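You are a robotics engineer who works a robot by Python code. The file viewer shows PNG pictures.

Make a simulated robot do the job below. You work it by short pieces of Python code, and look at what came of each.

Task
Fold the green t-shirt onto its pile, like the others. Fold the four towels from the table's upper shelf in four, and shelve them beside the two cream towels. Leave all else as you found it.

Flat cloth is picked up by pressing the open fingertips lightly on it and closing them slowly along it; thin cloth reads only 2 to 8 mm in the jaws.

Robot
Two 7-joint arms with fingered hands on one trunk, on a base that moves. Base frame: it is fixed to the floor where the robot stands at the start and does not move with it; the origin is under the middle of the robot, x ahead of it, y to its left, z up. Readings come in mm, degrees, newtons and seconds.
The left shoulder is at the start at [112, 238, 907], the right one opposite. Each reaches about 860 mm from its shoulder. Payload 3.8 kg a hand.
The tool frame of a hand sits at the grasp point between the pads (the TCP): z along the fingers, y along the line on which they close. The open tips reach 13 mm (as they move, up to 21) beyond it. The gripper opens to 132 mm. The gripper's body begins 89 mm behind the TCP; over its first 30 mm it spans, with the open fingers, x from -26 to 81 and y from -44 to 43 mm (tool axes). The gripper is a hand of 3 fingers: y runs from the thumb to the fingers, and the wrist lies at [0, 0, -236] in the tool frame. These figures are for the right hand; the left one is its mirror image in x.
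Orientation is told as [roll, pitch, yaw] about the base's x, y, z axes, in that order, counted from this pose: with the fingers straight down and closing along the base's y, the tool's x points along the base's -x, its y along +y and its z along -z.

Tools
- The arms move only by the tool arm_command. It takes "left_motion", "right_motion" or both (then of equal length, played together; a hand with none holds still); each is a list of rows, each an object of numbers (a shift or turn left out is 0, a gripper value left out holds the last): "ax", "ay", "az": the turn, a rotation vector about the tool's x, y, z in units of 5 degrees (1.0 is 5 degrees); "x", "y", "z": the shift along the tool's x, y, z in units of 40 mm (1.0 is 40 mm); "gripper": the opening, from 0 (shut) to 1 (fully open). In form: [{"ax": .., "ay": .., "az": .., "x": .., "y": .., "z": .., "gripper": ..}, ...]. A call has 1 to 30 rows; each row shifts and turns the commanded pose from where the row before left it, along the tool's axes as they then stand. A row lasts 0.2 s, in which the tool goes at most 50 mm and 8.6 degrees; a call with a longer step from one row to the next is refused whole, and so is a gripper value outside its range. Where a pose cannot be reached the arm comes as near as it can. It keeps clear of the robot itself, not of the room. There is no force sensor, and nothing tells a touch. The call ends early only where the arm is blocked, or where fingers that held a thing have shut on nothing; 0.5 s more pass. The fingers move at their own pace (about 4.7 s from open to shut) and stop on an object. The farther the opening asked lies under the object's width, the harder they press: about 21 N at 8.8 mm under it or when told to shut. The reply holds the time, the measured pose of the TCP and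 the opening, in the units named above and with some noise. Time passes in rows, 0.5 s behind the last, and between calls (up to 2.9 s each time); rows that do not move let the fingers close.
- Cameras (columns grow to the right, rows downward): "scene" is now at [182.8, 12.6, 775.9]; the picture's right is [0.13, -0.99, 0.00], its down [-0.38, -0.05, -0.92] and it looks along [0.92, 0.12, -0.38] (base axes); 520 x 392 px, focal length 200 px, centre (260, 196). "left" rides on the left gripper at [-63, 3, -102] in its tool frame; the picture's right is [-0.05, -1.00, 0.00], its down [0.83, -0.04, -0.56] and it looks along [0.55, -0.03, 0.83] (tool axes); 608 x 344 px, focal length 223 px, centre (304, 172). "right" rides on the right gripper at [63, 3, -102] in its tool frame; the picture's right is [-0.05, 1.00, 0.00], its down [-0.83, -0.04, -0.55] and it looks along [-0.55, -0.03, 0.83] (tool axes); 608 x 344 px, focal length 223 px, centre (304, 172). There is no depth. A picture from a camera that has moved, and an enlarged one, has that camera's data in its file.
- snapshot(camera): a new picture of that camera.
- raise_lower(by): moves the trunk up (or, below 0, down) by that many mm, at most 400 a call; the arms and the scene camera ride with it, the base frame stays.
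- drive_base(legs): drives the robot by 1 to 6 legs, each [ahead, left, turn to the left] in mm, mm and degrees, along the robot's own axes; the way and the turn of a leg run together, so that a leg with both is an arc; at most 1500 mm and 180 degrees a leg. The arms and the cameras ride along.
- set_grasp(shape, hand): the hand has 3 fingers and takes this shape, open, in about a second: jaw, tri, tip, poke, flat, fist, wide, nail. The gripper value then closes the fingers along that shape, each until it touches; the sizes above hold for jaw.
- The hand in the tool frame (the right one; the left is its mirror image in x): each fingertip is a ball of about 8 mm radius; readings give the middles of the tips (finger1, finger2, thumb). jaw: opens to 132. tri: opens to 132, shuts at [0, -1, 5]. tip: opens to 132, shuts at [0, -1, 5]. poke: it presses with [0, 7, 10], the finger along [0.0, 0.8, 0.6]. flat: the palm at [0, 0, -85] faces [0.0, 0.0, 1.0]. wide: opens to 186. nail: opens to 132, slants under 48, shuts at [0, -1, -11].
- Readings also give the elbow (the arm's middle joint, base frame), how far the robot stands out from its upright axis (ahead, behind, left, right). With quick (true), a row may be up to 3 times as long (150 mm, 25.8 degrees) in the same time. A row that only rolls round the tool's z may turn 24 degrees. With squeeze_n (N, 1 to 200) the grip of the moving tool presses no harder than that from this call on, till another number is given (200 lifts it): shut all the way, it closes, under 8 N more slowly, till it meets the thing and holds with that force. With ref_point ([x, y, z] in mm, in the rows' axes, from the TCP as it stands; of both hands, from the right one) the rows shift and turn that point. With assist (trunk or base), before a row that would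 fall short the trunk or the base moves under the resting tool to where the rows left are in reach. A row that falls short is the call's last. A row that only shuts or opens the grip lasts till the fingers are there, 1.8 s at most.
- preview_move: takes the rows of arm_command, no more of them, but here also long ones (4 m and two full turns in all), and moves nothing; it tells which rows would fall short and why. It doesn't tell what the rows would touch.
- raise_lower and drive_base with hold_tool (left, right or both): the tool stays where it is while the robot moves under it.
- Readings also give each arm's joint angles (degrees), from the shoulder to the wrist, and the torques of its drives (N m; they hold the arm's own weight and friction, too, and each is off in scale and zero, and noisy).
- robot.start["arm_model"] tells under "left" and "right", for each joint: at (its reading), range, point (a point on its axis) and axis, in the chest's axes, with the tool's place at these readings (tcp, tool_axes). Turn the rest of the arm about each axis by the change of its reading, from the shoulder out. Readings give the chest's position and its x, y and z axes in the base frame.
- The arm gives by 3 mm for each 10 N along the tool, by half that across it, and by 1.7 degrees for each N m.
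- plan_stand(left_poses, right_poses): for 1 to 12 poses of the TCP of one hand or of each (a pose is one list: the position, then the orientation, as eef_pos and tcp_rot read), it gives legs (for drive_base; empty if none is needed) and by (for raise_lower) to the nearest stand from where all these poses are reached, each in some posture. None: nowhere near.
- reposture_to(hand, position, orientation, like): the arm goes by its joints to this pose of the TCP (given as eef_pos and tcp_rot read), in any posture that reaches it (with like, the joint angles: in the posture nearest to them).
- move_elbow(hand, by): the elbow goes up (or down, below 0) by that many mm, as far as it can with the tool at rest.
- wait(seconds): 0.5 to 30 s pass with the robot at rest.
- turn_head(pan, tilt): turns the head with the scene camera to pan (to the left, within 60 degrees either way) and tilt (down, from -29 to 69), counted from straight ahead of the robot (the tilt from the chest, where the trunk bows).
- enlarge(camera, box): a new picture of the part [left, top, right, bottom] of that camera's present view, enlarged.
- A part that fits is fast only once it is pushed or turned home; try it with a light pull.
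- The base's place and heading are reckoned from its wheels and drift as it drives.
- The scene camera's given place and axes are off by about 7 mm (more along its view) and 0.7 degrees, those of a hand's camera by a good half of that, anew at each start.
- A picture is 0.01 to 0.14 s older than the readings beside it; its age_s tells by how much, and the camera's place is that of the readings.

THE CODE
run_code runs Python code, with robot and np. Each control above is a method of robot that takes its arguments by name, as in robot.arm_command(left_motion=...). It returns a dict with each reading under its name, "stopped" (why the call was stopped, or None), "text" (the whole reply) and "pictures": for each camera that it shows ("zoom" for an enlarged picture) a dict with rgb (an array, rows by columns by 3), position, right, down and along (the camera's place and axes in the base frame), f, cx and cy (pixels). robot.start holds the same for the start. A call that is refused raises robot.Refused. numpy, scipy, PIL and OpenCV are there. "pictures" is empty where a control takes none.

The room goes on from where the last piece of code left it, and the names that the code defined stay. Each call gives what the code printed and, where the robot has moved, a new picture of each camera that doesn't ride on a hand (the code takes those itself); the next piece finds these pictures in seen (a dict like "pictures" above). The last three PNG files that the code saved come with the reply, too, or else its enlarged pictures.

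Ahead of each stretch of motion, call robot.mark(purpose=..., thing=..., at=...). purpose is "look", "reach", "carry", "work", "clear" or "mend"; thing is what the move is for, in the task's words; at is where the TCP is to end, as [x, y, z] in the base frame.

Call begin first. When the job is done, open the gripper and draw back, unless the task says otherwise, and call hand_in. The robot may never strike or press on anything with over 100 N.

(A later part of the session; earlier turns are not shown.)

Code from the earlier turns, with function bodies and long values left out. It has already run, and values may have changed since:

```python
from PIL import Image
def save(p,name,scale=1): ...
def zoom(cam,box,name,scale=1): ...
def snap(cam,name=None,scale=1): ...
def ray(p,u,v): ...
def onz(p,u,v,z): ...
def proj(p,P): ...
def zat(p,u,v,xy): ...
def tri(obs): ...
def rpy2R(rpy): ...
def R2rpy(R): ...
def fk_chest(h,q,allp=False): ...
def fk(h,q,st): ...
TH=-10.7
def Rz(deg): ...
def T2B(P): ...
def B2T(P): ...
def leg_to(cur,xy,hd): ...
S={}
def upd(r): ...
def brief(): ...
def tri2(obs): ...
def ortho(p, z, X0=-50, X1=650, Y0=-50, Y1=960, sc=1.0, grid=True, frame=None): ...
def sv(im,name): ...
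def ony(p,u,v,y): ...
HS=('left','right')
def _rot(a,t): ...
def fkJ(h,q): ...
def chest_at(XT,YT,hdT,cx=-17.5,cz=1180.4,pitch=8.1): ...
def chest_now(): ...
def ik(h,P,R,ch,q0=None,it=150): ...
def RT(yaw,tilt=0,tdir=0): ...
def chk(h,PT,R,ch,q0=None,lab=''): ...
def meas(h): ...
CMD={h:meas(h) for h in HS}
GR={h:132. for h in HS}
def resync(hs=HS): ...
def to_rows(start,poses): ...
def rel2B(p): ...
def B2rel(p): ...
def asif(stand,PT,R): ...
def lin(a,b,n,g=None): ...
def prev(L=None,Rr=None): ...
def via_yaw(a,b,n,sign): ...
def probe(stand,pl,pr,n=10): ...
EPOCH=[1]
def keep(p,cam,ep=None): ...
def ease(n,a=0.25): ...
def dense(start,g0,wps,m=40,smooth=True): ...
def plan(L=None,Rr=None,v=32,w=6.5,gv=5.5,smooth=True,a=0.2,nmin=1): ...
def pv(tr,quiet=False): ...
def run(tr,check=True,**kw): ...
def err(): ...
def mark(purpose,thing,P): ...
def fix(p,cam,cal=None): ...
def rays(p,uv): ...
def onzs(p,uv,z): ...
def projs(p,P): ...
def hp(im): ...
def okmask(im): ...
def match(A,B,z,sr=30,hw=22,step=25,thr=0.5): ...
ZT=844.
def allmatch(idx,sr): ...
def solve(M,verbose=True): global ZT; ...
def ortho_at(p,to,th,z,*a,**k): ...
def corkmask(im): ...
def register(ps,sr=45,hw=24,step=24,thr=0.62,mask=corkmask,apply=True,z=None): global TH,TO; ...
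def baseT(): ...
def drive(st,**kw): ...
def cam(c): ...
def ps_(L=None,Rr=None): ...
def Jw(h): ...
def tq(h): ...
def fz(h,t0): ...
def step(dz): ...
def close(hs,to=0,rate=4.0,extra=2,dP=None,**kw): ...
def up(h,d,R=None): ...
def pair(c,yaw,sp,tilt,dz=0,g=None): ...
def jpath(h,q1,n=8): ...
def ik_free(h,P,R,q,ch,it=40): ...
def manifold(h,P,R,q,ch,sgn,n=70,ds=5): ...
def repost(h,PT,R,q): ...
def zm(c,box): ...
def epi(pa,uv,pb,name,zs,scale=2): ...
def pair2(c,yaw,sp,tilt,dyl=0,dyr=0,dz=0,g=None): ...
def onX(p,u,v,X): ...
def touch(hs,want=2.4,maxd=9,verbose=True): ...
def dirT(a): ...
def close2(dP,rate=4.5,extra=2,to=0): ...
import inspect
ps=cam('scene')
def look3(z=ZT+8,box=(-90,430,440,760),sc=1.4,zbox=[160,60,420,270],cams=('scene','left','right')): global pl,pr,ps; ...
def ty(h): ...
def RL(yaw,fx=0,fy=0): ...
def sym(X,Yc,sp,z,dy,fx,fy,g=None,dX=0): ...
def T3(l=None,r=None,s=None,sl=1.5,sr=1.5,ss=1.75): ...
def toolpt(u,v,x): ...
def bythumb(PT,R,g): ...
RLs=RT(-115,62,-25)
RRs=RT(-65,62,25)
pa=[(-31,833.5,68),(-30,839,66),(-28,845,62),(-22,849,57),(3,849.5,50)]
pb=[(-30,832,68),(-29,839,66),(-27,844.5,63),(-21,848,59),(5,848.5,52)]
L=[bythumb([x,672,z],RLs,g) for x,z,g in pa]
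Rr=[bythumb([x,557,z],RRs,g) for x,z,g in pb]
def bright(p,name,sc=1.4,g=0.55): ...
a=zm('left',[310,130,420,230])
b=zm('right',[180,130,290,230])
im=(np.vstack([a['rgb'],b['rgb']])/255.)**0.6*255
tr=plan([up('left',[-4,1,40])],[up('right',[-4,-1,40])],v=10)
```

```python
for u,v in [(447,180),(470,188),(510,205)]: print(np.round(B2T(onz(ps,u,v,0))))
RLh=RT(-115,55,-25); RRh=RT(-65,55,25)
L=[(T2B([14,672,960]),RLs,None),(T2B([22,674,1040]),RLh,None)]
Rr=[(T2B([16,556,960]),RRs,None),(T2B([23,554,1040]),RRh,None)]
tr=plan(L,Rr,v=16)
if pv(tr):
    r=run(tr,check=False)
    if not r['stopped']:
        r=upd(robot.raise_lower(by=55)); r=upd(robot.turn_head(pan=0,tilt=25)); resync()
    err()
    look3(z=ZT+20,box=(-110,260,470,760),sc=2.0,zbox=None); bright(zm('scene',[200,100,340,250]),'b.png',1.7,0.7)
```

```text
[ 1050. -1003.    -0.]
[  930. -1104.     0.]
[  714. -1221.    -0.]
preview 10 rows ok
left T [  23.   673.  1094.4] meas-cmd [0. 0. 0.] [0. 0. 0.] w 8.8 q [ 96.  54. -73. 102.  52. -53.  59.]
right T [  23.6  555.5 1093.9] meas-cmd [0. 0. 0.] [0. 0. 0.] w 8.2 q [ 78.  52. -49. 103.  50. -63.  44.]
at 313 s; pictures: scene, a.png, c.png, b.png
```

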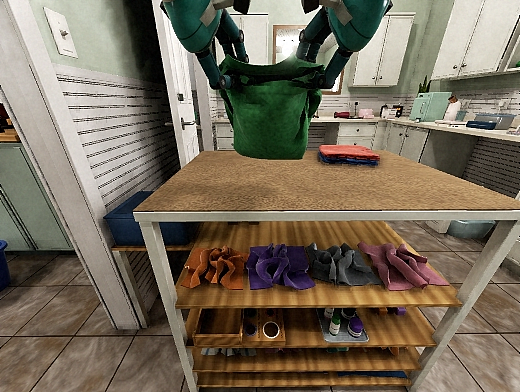

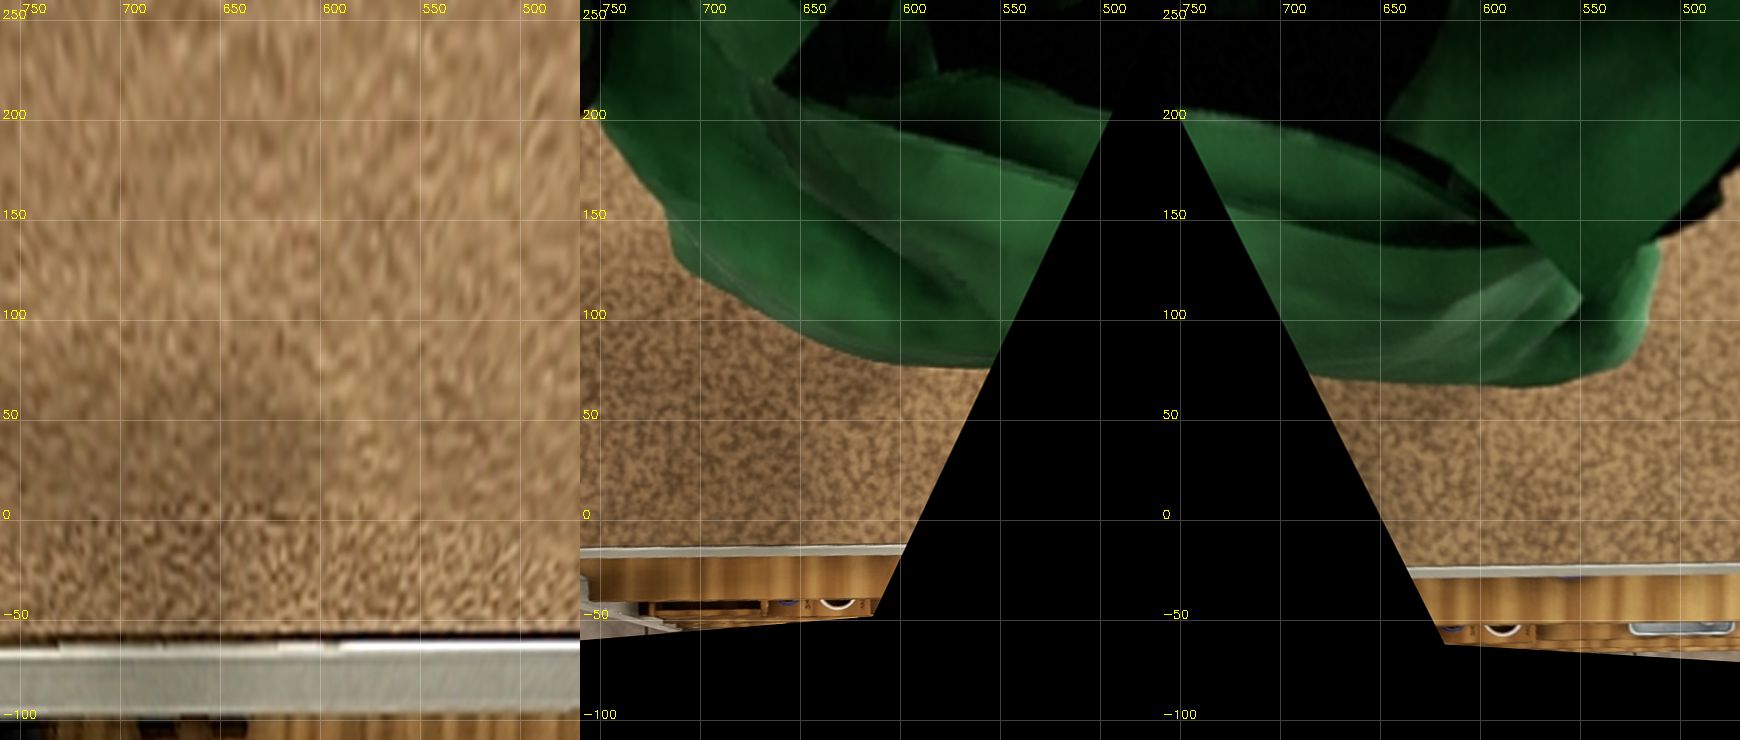

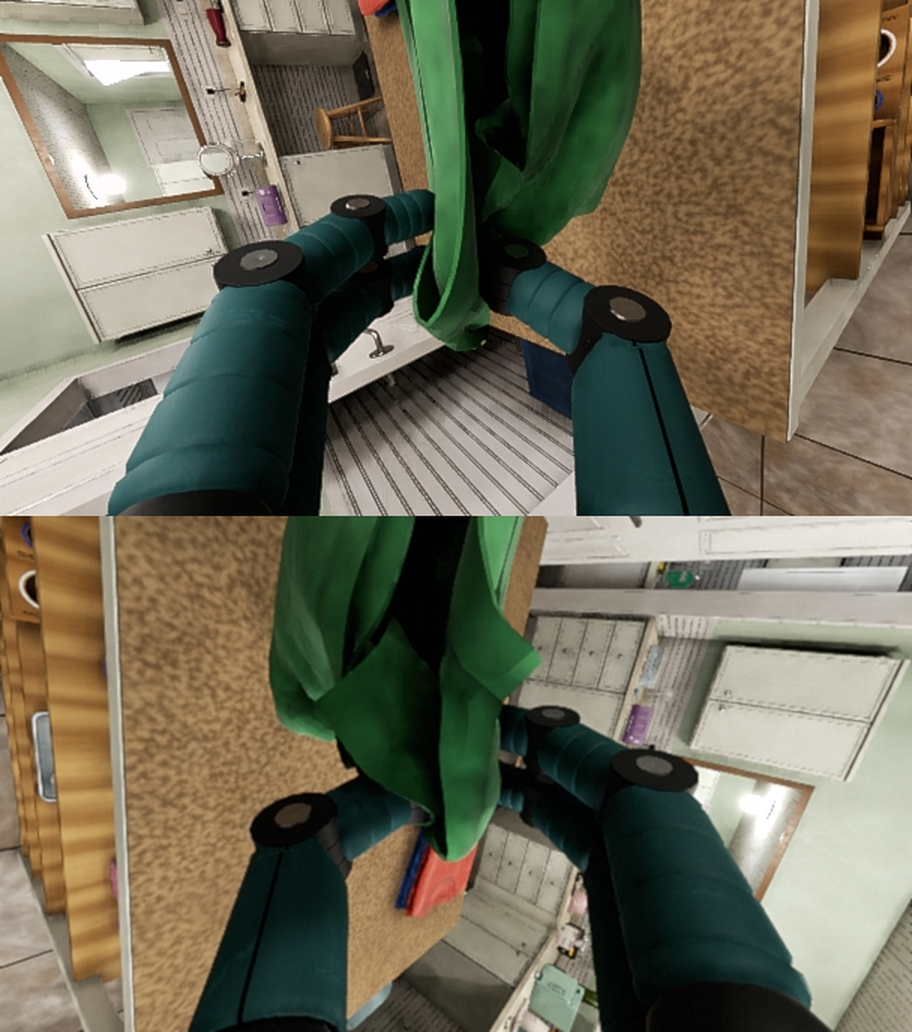

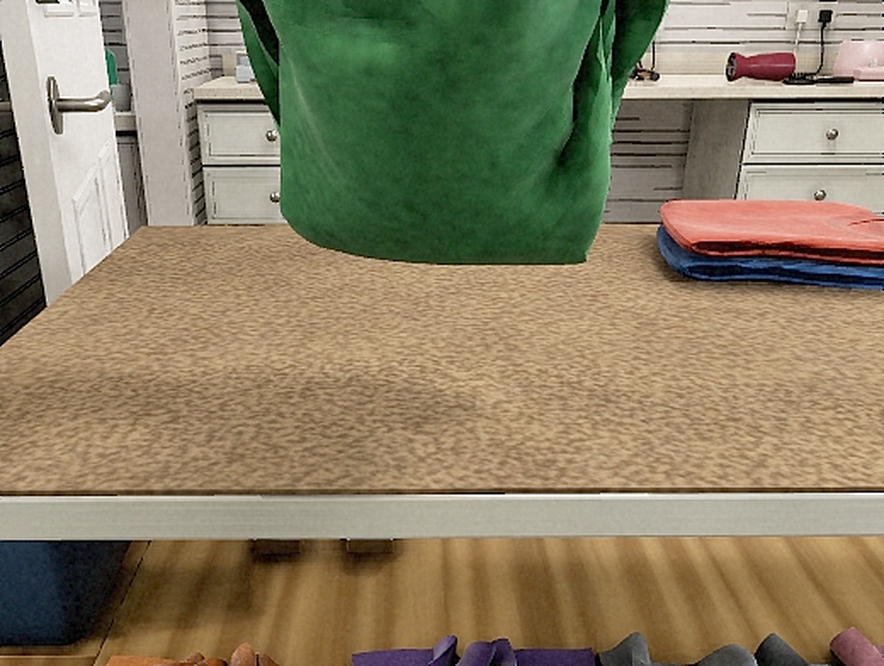

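```python
err(); print(baseT())
ps=cam('scene')
for u,v in [(234,148),(270,159),(304,159),(223,90),(322,90)]: print(np.round(onX(ps,u,v,45)))
print(S['text'] if 'text' in S else [k for k in S])
```

```text
left T [  23.   673.  1094.4] meas-cmd [0. 0. 0.] [0. 0. 0.] w 8.8 q [ 96.  54. -73. 102.  52. -53.  59.]
right T [  23.6  555.5 1093.9] meas-cmd [0. 0. 0.] [0. 0. 0.] w 8.2 q [ 78.  52. -49. 103.  50. -63.  44.]
[-605.46  632.86    0.09]
[ 45. 692. 965.]
[ 45. 612. 941.]
[ 45. 535. 941.]
[  45.  708. 1078.]
[  45.  513. 1079.]
['stopped', 't', 'left_eef_pos', 'left_tcp_rot', 'left_grip_width', 'left_shape', 'left_fingertips', 'left_joint angles', 'left_joint torques', 'left_elbow', 'right_eef_pos', 'right_tcp_rot', 'right_grip_width', 'right_shape', 'right_fingertips', 'right_joint angles', 'right_joint torques', 'right_elbow', 'trunk travel left (down, up)', 'robot x, y, heading', 'stands out', 'chest position', 'chest axes', 'head pan, tilt', 'cut short', "left joints allow a turn about the tool's z of", "right joints allow a turn about the tool's z of", 'stopped in leg 1', 'stopped in row 22 (left hand)', 'right hand out of reach, approached as far as the arm can']
at 313 s; pictures: none, as the robot has not moved
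```

```python
print(S['stands out'])
def drives(sts,**kw):
    cur=list(S['robot x, y, heading']); legs=[]
    for st in sts:
        xy=T2B(st[:2]); legs.append(leg_to(cur,xy,st[2]+TH)); cur=[xy[0],xy[1],st[2]+TH]
    r=upd(robot.drive_base(legs=legs,**kw)); resync(); EPOCH[0]+=1
    print('base',baseT(),r['stopped']); return r
mark('carry','green t-shirt',T2B([432,225,900]))
r=drives([(-295,-295,42),(353,-375,83)]); err()
ps=cam('scene'); pl=cam('left'); pr=cam('right')
save(ps,'a.png',2)
sv(np.hstack([ortho(p,878,280,620,100,470,1.7) for p in (ps,pl,pr)]),'b.png')
im=Image.fromarray(np.vstack([pl['rgb'],pr['rgb']]).astype('uint8')); im.resize((im.width*3//2,im.height*3//2),Image.LANCZOS).save('c.png')
```

```text
[660.0, 280.0, 450.0, 480.0]
base [ 343.82 -372.57   83.19] None
left T [ 376.7  258.1 1094.5] meas-cmd [0. 0. 0.] [0. 0. 0.] w 8.2 q [ 96.  54. -73. 102.  52. -53.  59.]
right T [ 493.4  245.1 1094.4] meas-cmd [0. 0. 0.] [0. 0. 0.] w 7.8 q [ 78.  52. -49. 103.  50. -63.  44.]
at 328 s; pictures: scene, a.png, b.png, c.png
```

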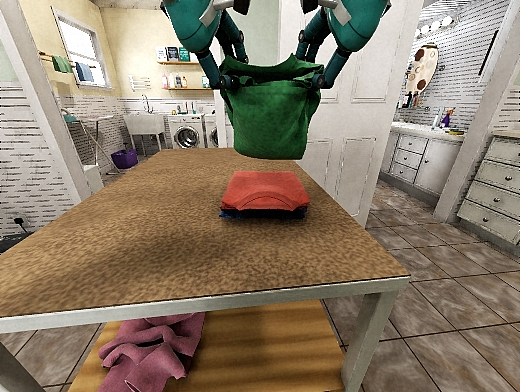

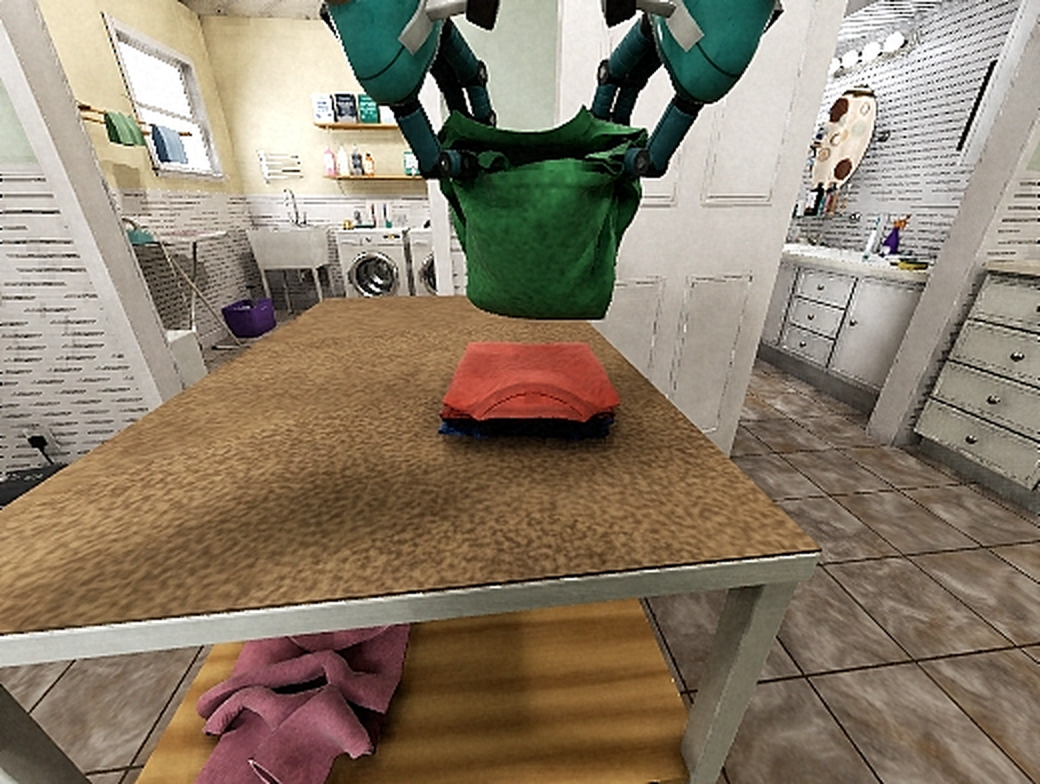

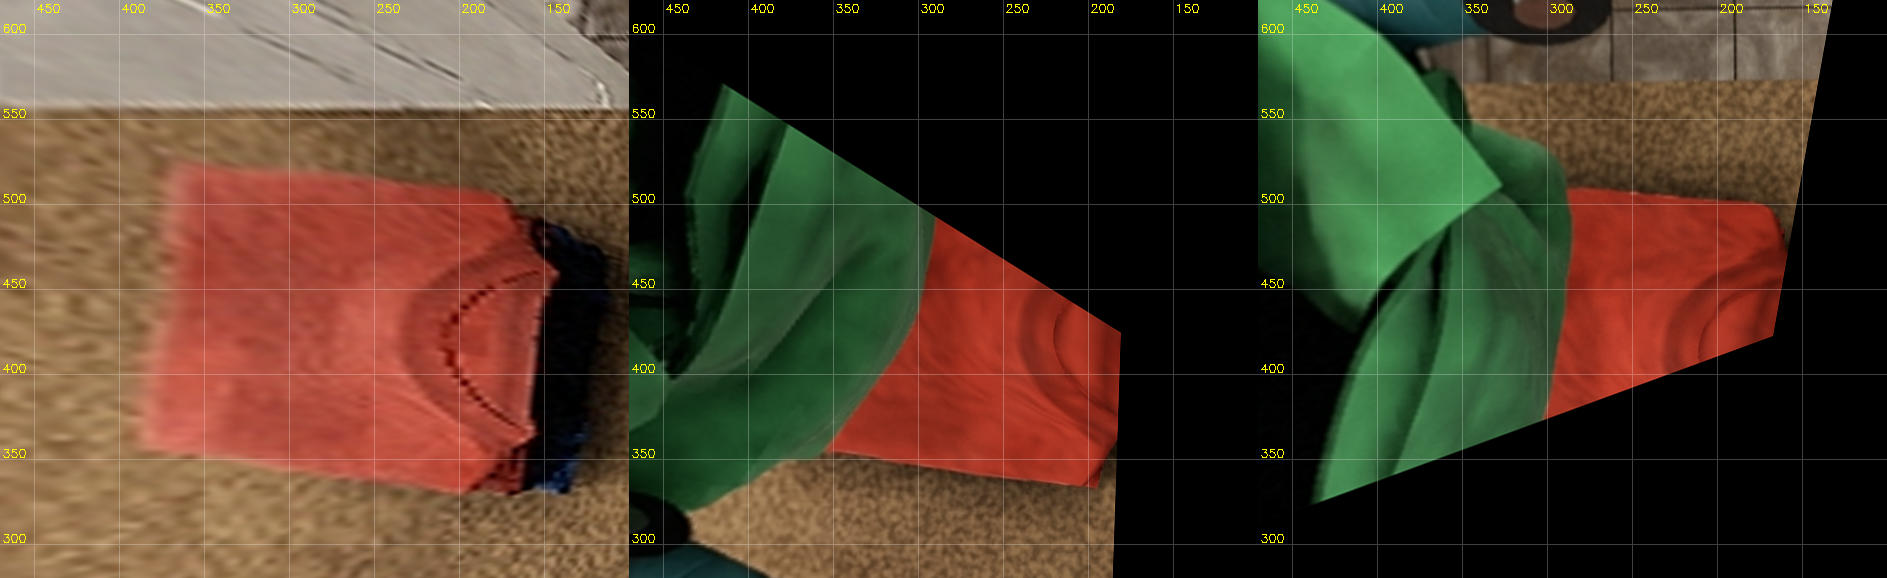

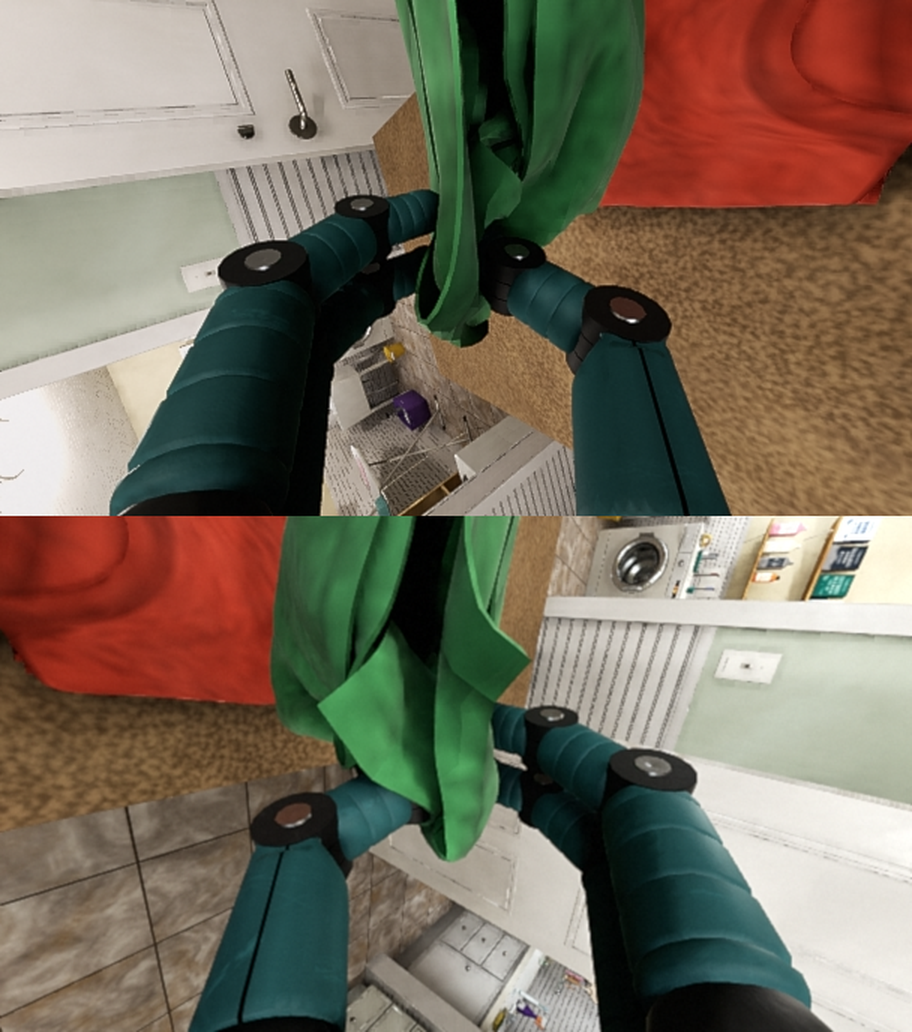

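```python
PC=np.array([427,270,0.]); PH=83.5
def onp(s,l,z): return T2B(PC+s*dirT(PH)+l*dirT(PH+90)+[0,0,z])
def pp(s,z,th,sp=120,g=None,conv=25):
    return (onp(s,sp/2,z),RT(PH-90-conv,th,PH-conv),g),(onp(s,-sp/2,z),RT(PH-90+conv,th,PH+conv),g)
W=[pp(55,1085,55),pp(86,1052,55)]
tr=plan([w[0] for w in W],[w[1] for w in W],v=13)
if pv(tr):
    r=run(tr,check=False); err()
    ps=cam('scene'); pl=cam('left'); pr=cam('right')
    save(zm('scene',[190,80,340,230]),'a.png',1.8)
    im=Image.fromarray(np.vstack([pl['rgb'],pr['rgb']]).astype('uint8')); im.resize((im.width*3//2,im.height*3//2),Image.LANCZOS).save('c.png')
    W=[pp(80,1034,55),pp(38,1009,57),pp(-4,975,60),pp(-37,937,63),pp(-52,907,65)]
    tr=plan([w[0] for w in W],[w[1] for w in W],v=11); pv(tr)
```

```text
preview 12 rows ok
left T [ 395.1  369.6 1053.1] meas-cmd [ 0.5 -0.2  1.1] [ 0.1 -0.1 -0.3] w 8.2 q [ 94.  40. -75.  68.  62. -39.  39.]
right T [ 508.   335.4 1052. ] meas-cmd [-1.4  0.5  0. ] [ 0.3  0.  -0.1] w 7.8 q [ 79.  42. -51.  78.  53. -51.  29.]
preview 21 rows ok
at 332 s; pictures: scene, a.png, c.png
```

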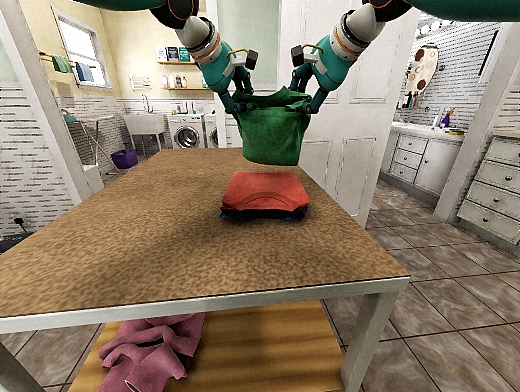

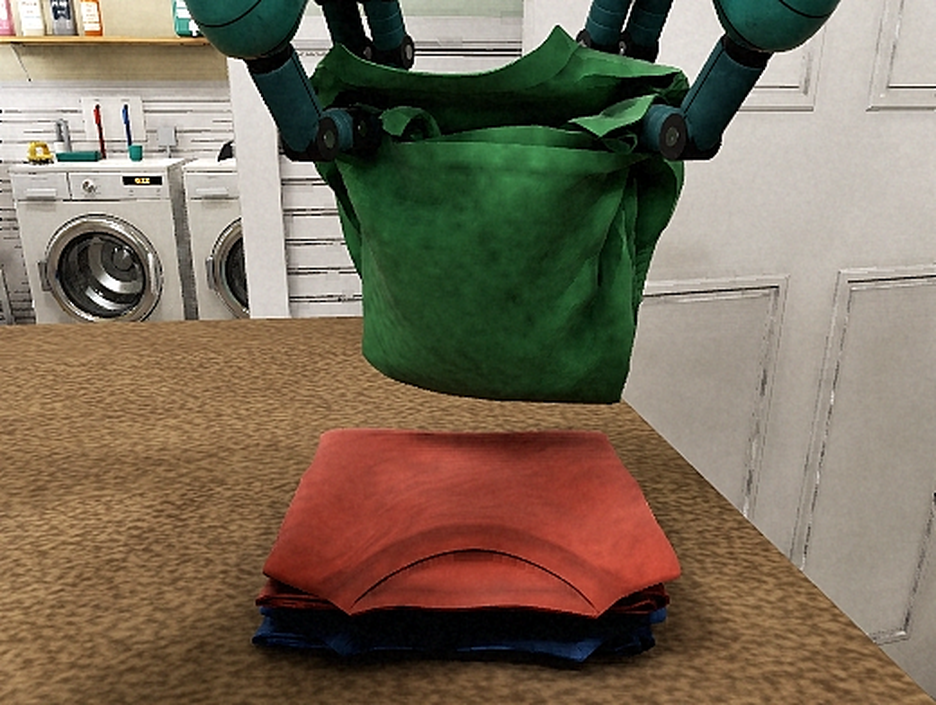

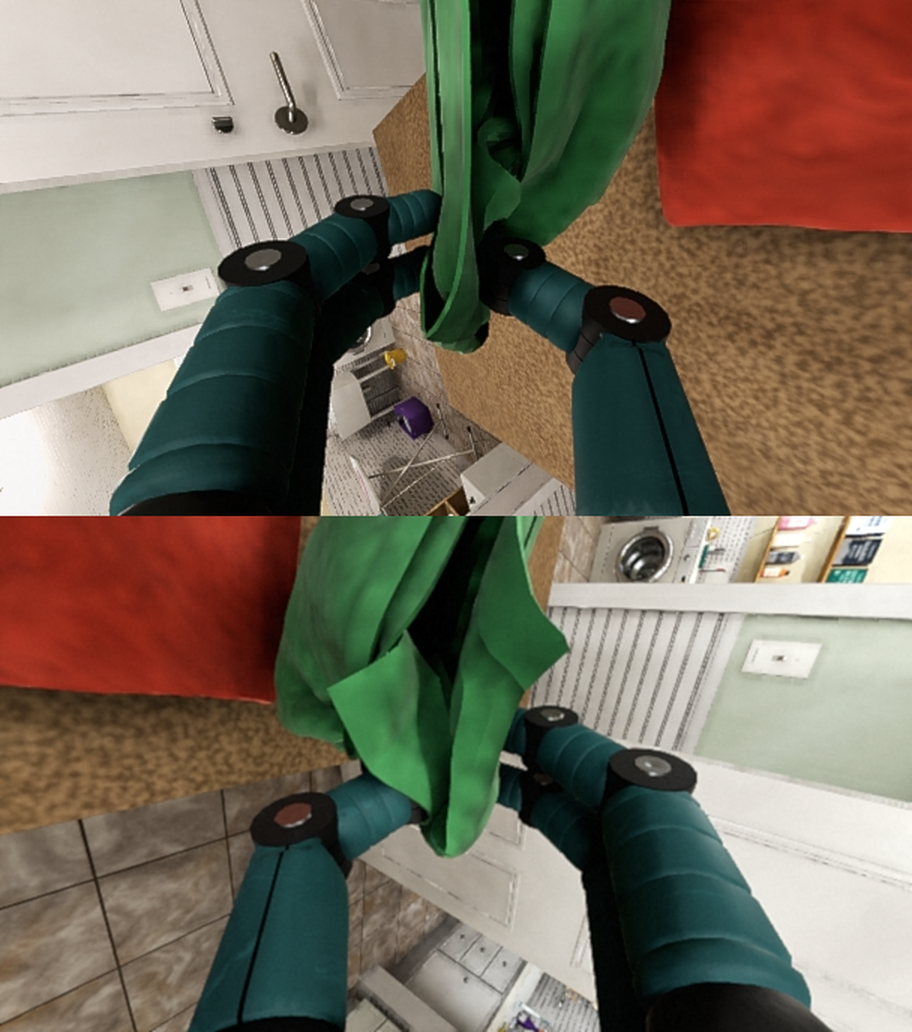

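```python
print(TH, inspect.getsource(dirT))
def uT(a): return np.array([np.cos(np.radians(a)),np.sin(np.radians(a)),0.])
def onp(s,l,z): return T2B(PC+s*uT(PH)+l*uT(PH+90)+[0,0,z])
W=[pp(88,1046,55),pp(80,1031,55),pp(38,1007,57),pp(-4,974,60),pp(-37,937,63),pp(-52,908,65)]
tr=plan([w[0] for w in W],[w[1] for w in W],v=10)
if pv(tr):
    r=run(tr,check=False); err()
    ps=cam('scene'); pl=cam('left'); pr=cam('right')
    save(zm('scene',[190,130,340,240]),'a.png',1.8)
    sv(np.hstack([ortho(p,900,280,620,100,470,1.7) for p in (ps,pl,pr)]),'b.png')
    im=Image.fromarray(np.vstack([pl['rgb'],pr['rgb']]).astype('uint8')); im.resize((im.width*3//2,im.height*3//2),Image.LANCZOS).save('c.png')
```

```text
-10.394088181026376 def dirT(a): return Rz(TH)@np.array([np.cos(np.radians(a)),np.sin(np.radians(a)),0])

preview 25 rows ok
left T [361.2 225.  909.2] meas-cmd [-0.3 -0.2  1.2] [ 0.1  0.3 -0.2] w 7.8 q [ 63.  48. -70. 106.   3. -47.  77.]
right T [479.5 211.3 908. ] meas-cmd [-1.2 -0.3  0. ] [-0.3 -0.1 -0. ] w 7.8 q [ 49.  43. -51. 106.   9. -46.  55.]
at 338 s; pictures: scene, a.png, b.png, c.png
```

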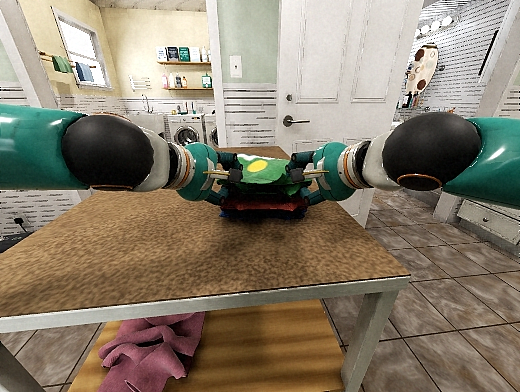

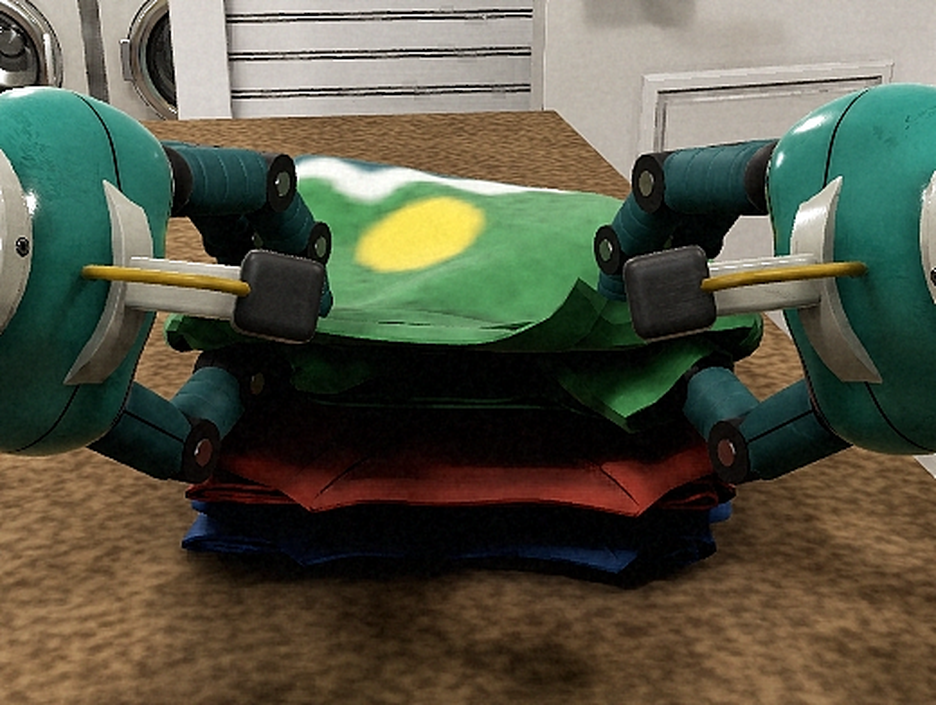

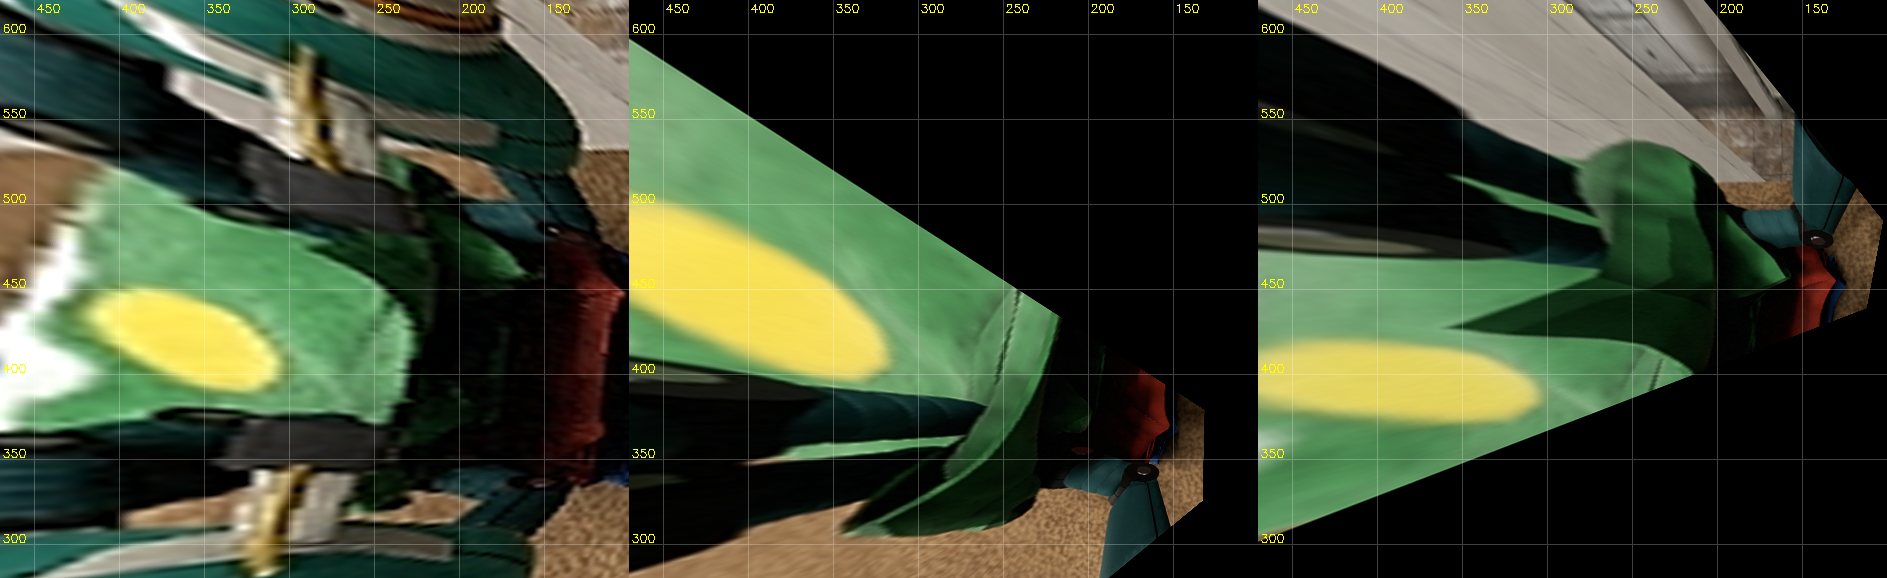

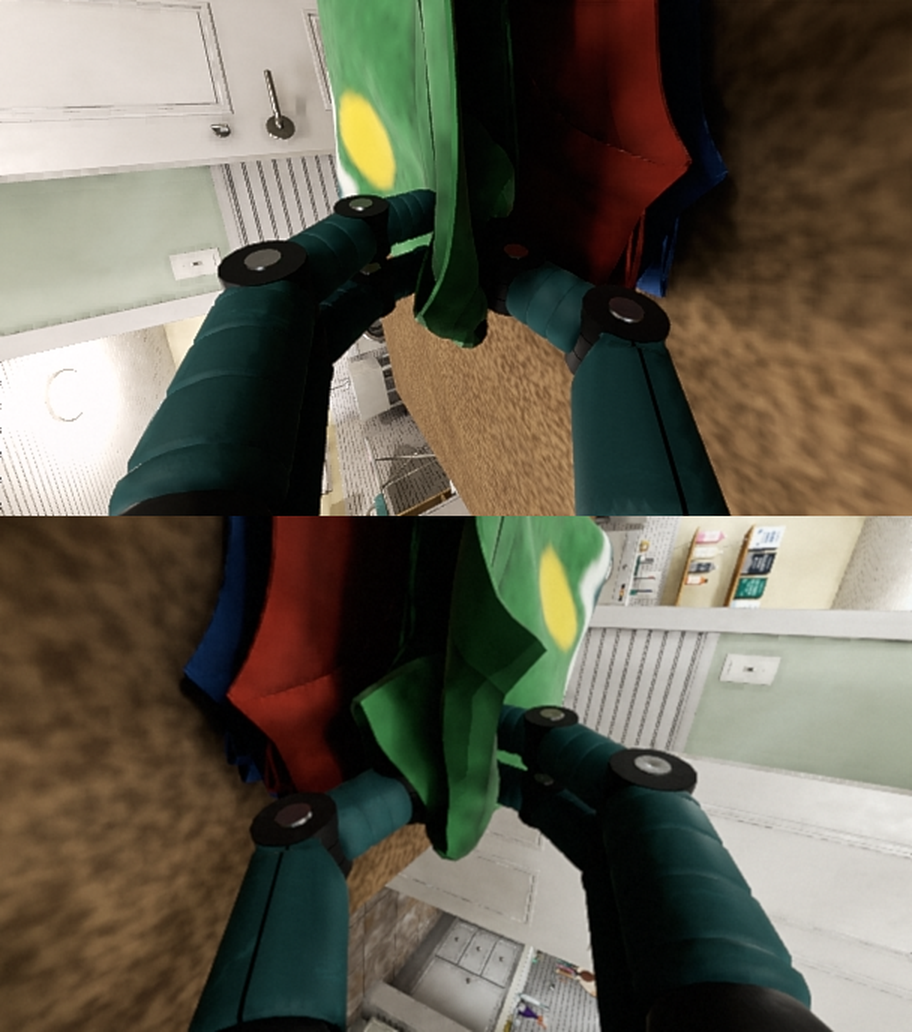

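```python
W=[pp(-70,903,66,sp=121)]
run(plan([w[0] for w in W],[w[1] for w in W],v=6)); err()
save(zm('scene',[190,130,340,240]),'a.png',1.8)
mark('clear','green t-shirt',onp(-170,0,960))
n=7
tr={h:[(CMD[h][0]+ty(h)*14*(i+1)/n,CMD[h][1],36*(i+1)/n) for i in range(n)] for h in HS}
run(tr,check=False)
z0=CMD['left'][0][2]
W=[pp(-90,z0-1,66,sp=150,g=36),pp(-125,z0+6,62,sp=200,g=36),pp(-130,z0+70,45,sp=290,g=36)]
tr=plan([w[0] for w in W],[w[1] for w in W],v=14)
if pv(tr):
    r=run(tr,check=False); err()
    ps=cam('scene'); pl=cam('left'); pr=cam('right')
    save(zm('scene',[190,130,340,240]),'a.png',1.8)
    sv(np.hstack([ortho(p,900,280,620,100,470,1.7) for p in (ps,pl,pr)]),'b.png')
    im=Image.fromarray(np.vstack([pl['rgb'],pr['rgb']]).astype('uint8')); im.resize((im.width*3//2,im.height*3//2),Image.LANCZOS).save('c.png')
```

```text
left T [359.2 207.5 904. ] meas-cmd [0.2 0.2 1. ] [ 0.1  0.1 -0. ] w 7.8 q [ 60.  48. -69. 110.  -1. -49.  78.]
right T [477.7 193.5 903.3] meas-cmd [-1.5 -0.1  0.3] [ 0.  -0.1 -0. ] w 7.8 q [ 46.  43. -50. 110.   5. -47.  57.]
preview 13 rows ok
left T [268.1 157.  986.5] meas-cmd [-0.1 -0.3  0.7] [-0.1  0.1 -0. ] w 35.4 q [ 78.  71. -71. 126.  48. -56.  62.]
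right T [555.3 123.7 986. ] meas-cmd [-1.  -0.7  0.2] [-0.   0.2 -0.1] w 35.4 q [ 58.  65. -46. 125.  50. -65.  48.]
at 345 s; pictures: scene, a.png, b.png, c.png
```

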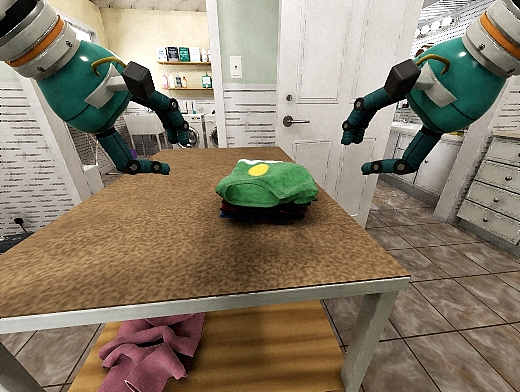

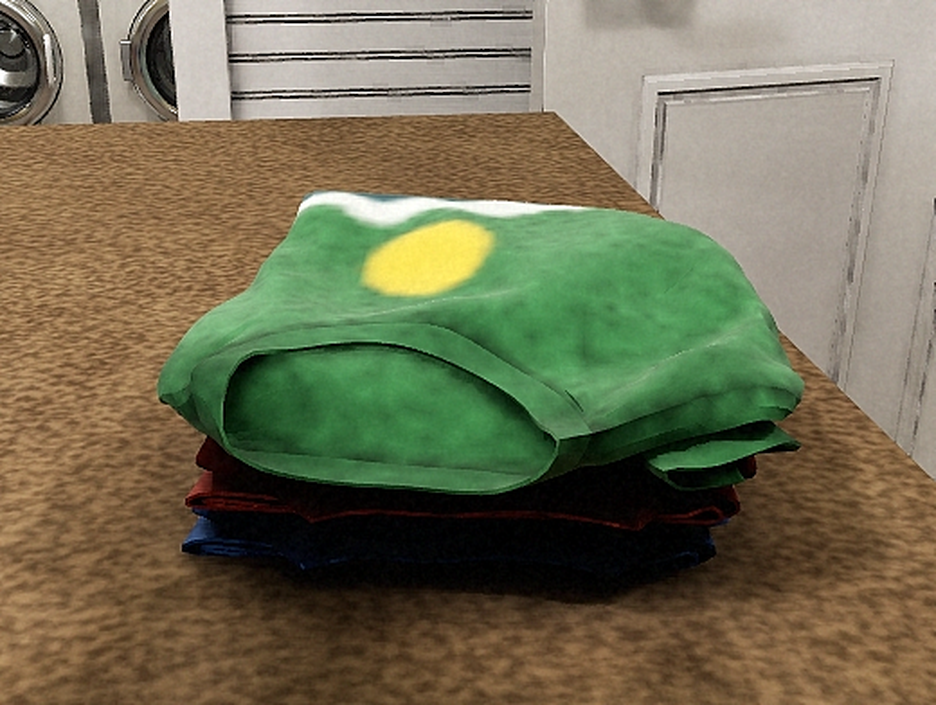

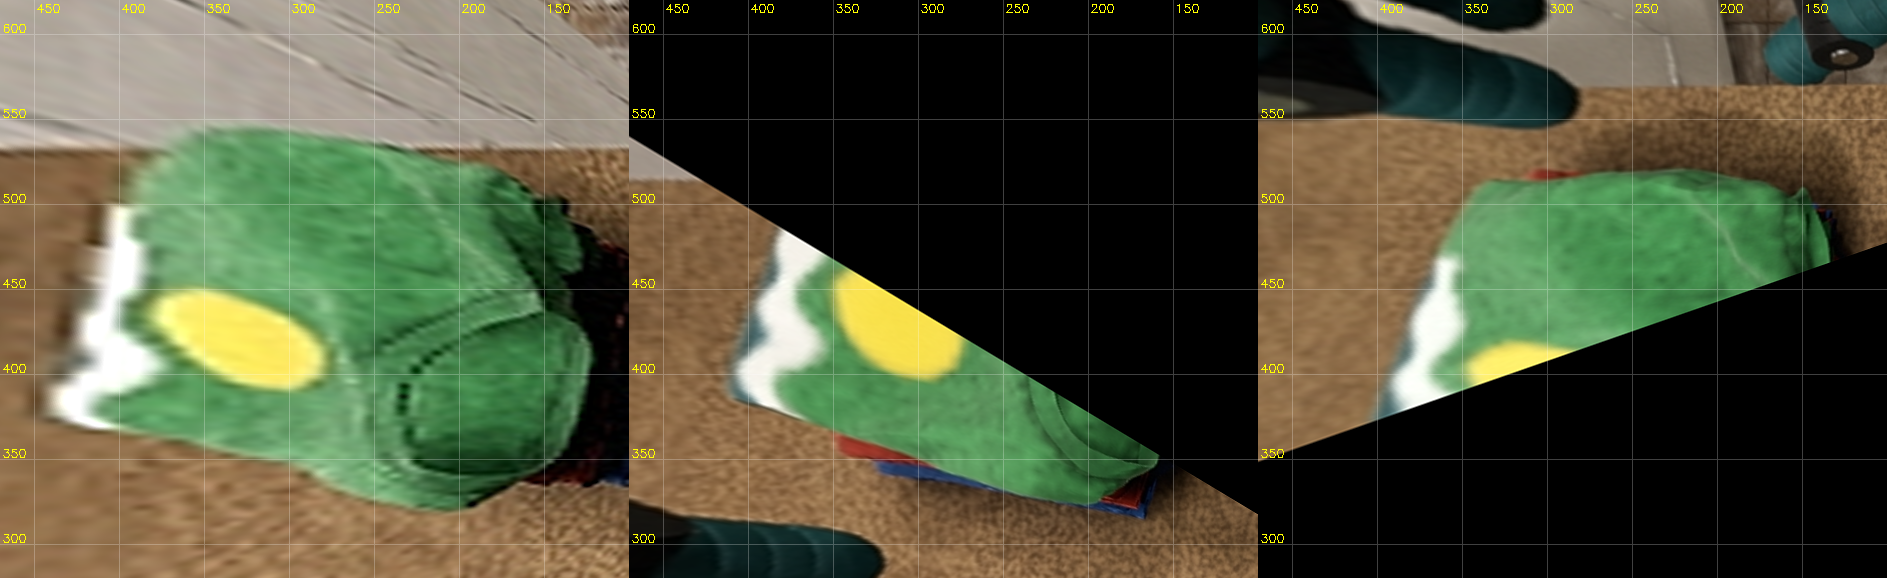

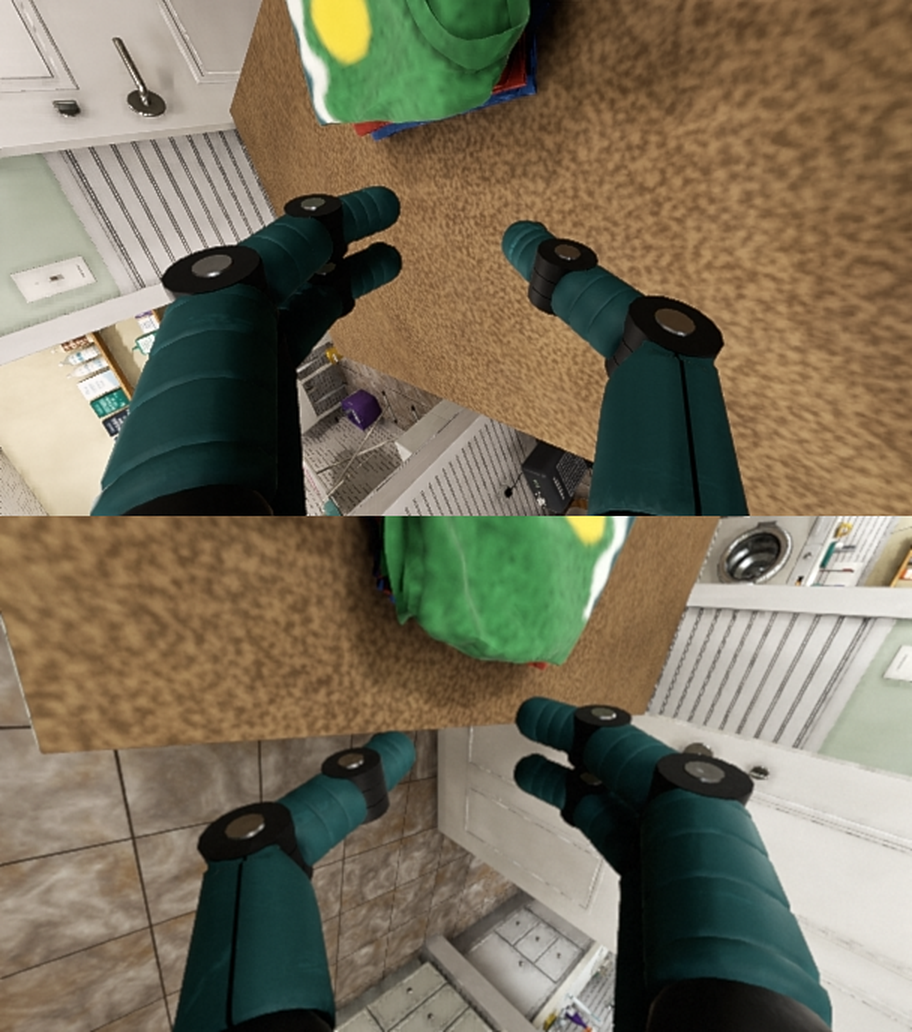

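```python
zs=zm('scene',[200,145,330,230]); zl=zm('left',[170,0,390,110]); zr=zm('right',[230,0,450,115])
save(zs,'a.png',1.8); save(zl,'b.png',1.5); save(zr,'c.png',1.5)
def ycent(p):
    a=np.asarray(p['rgb']).astype(int); m=(a[...,0]>190)&(a[...,1]>170)&(a[...,2]<130)&(a[...,0]-a[...,2]>90)
    ys,xs=np.nonzero(m); return xs.mean()+.5,ys.mean()+.5,m.sum()
print(ycent(zs),ycent(zl))
print(tri2([(zs,*ycent(zs)[:2]),(zl,*ycent(zl)[:2])]))
```

```text
(np.float64(234.82006010518407), np.float64(126.08189331329827), np.int64(2662)) (np.float64(161.49188411752618), np.float64(50.03133347031025), np.int64(9734))
(array([416.18, 295.67, 909.43]), [array([ 0.2, -0.3]), array([0.6, 0.3])])
at 345 s; pictures: a.png, b.png, c.png
```

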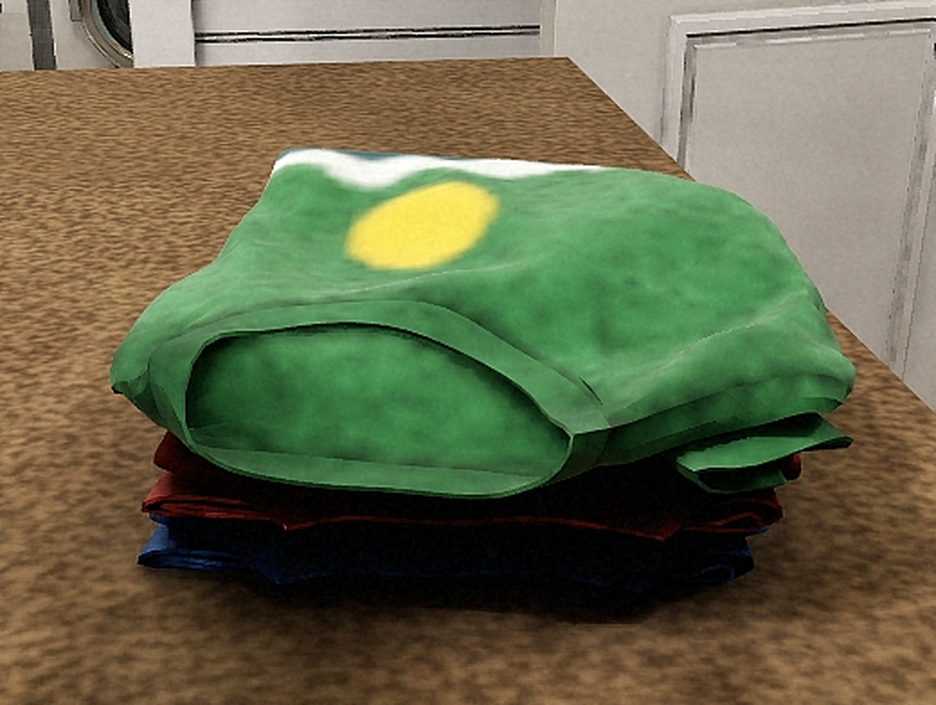

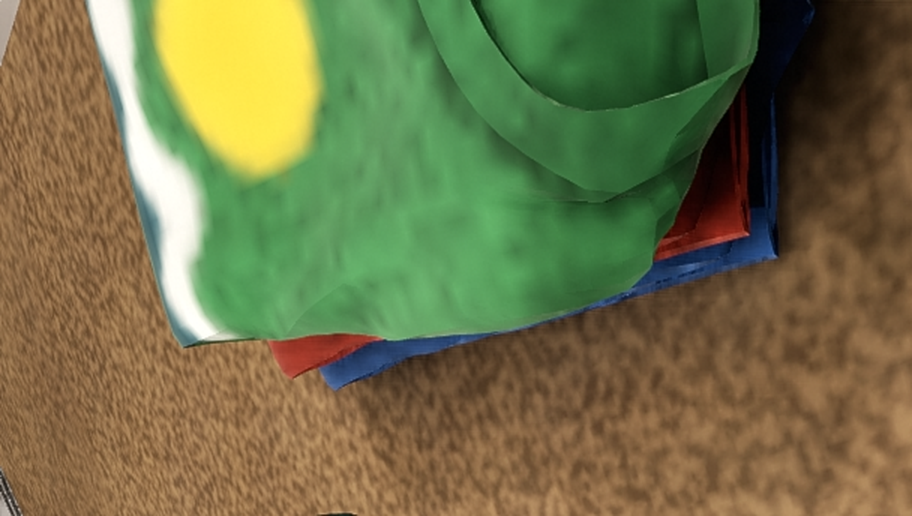

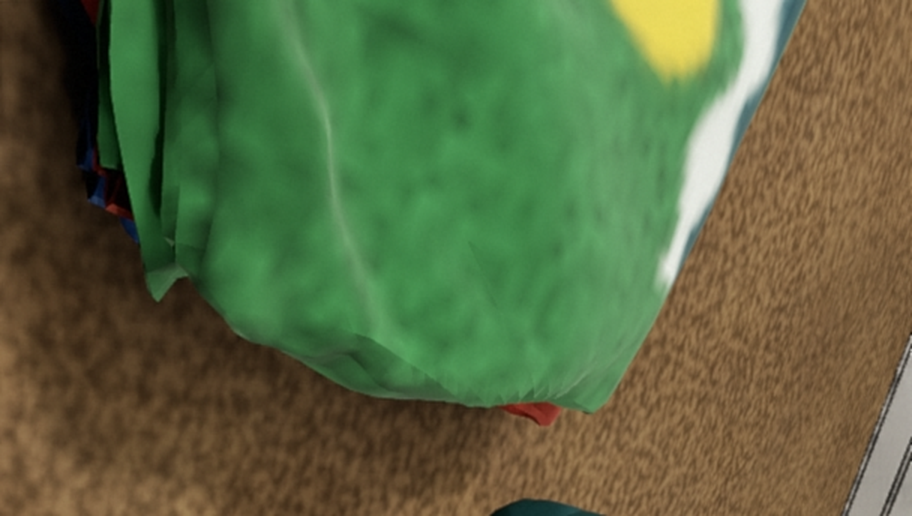

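```python
print(np.round(B2T(np.array([-545,800,1000.]))))
mark('look','cream towels',CMD['left'][0])
r=upd(robot.turn_head(pan=60,tilt=5)); resync()
ps=cam('scene'); save(ps,'a.png',2.2)
print(proj(ps,[-545,800,1000.]))
```

```text
[-1484.   450.  1000.]
[138.89 189.77]
at 346 s; pictures: scene, a.png
```

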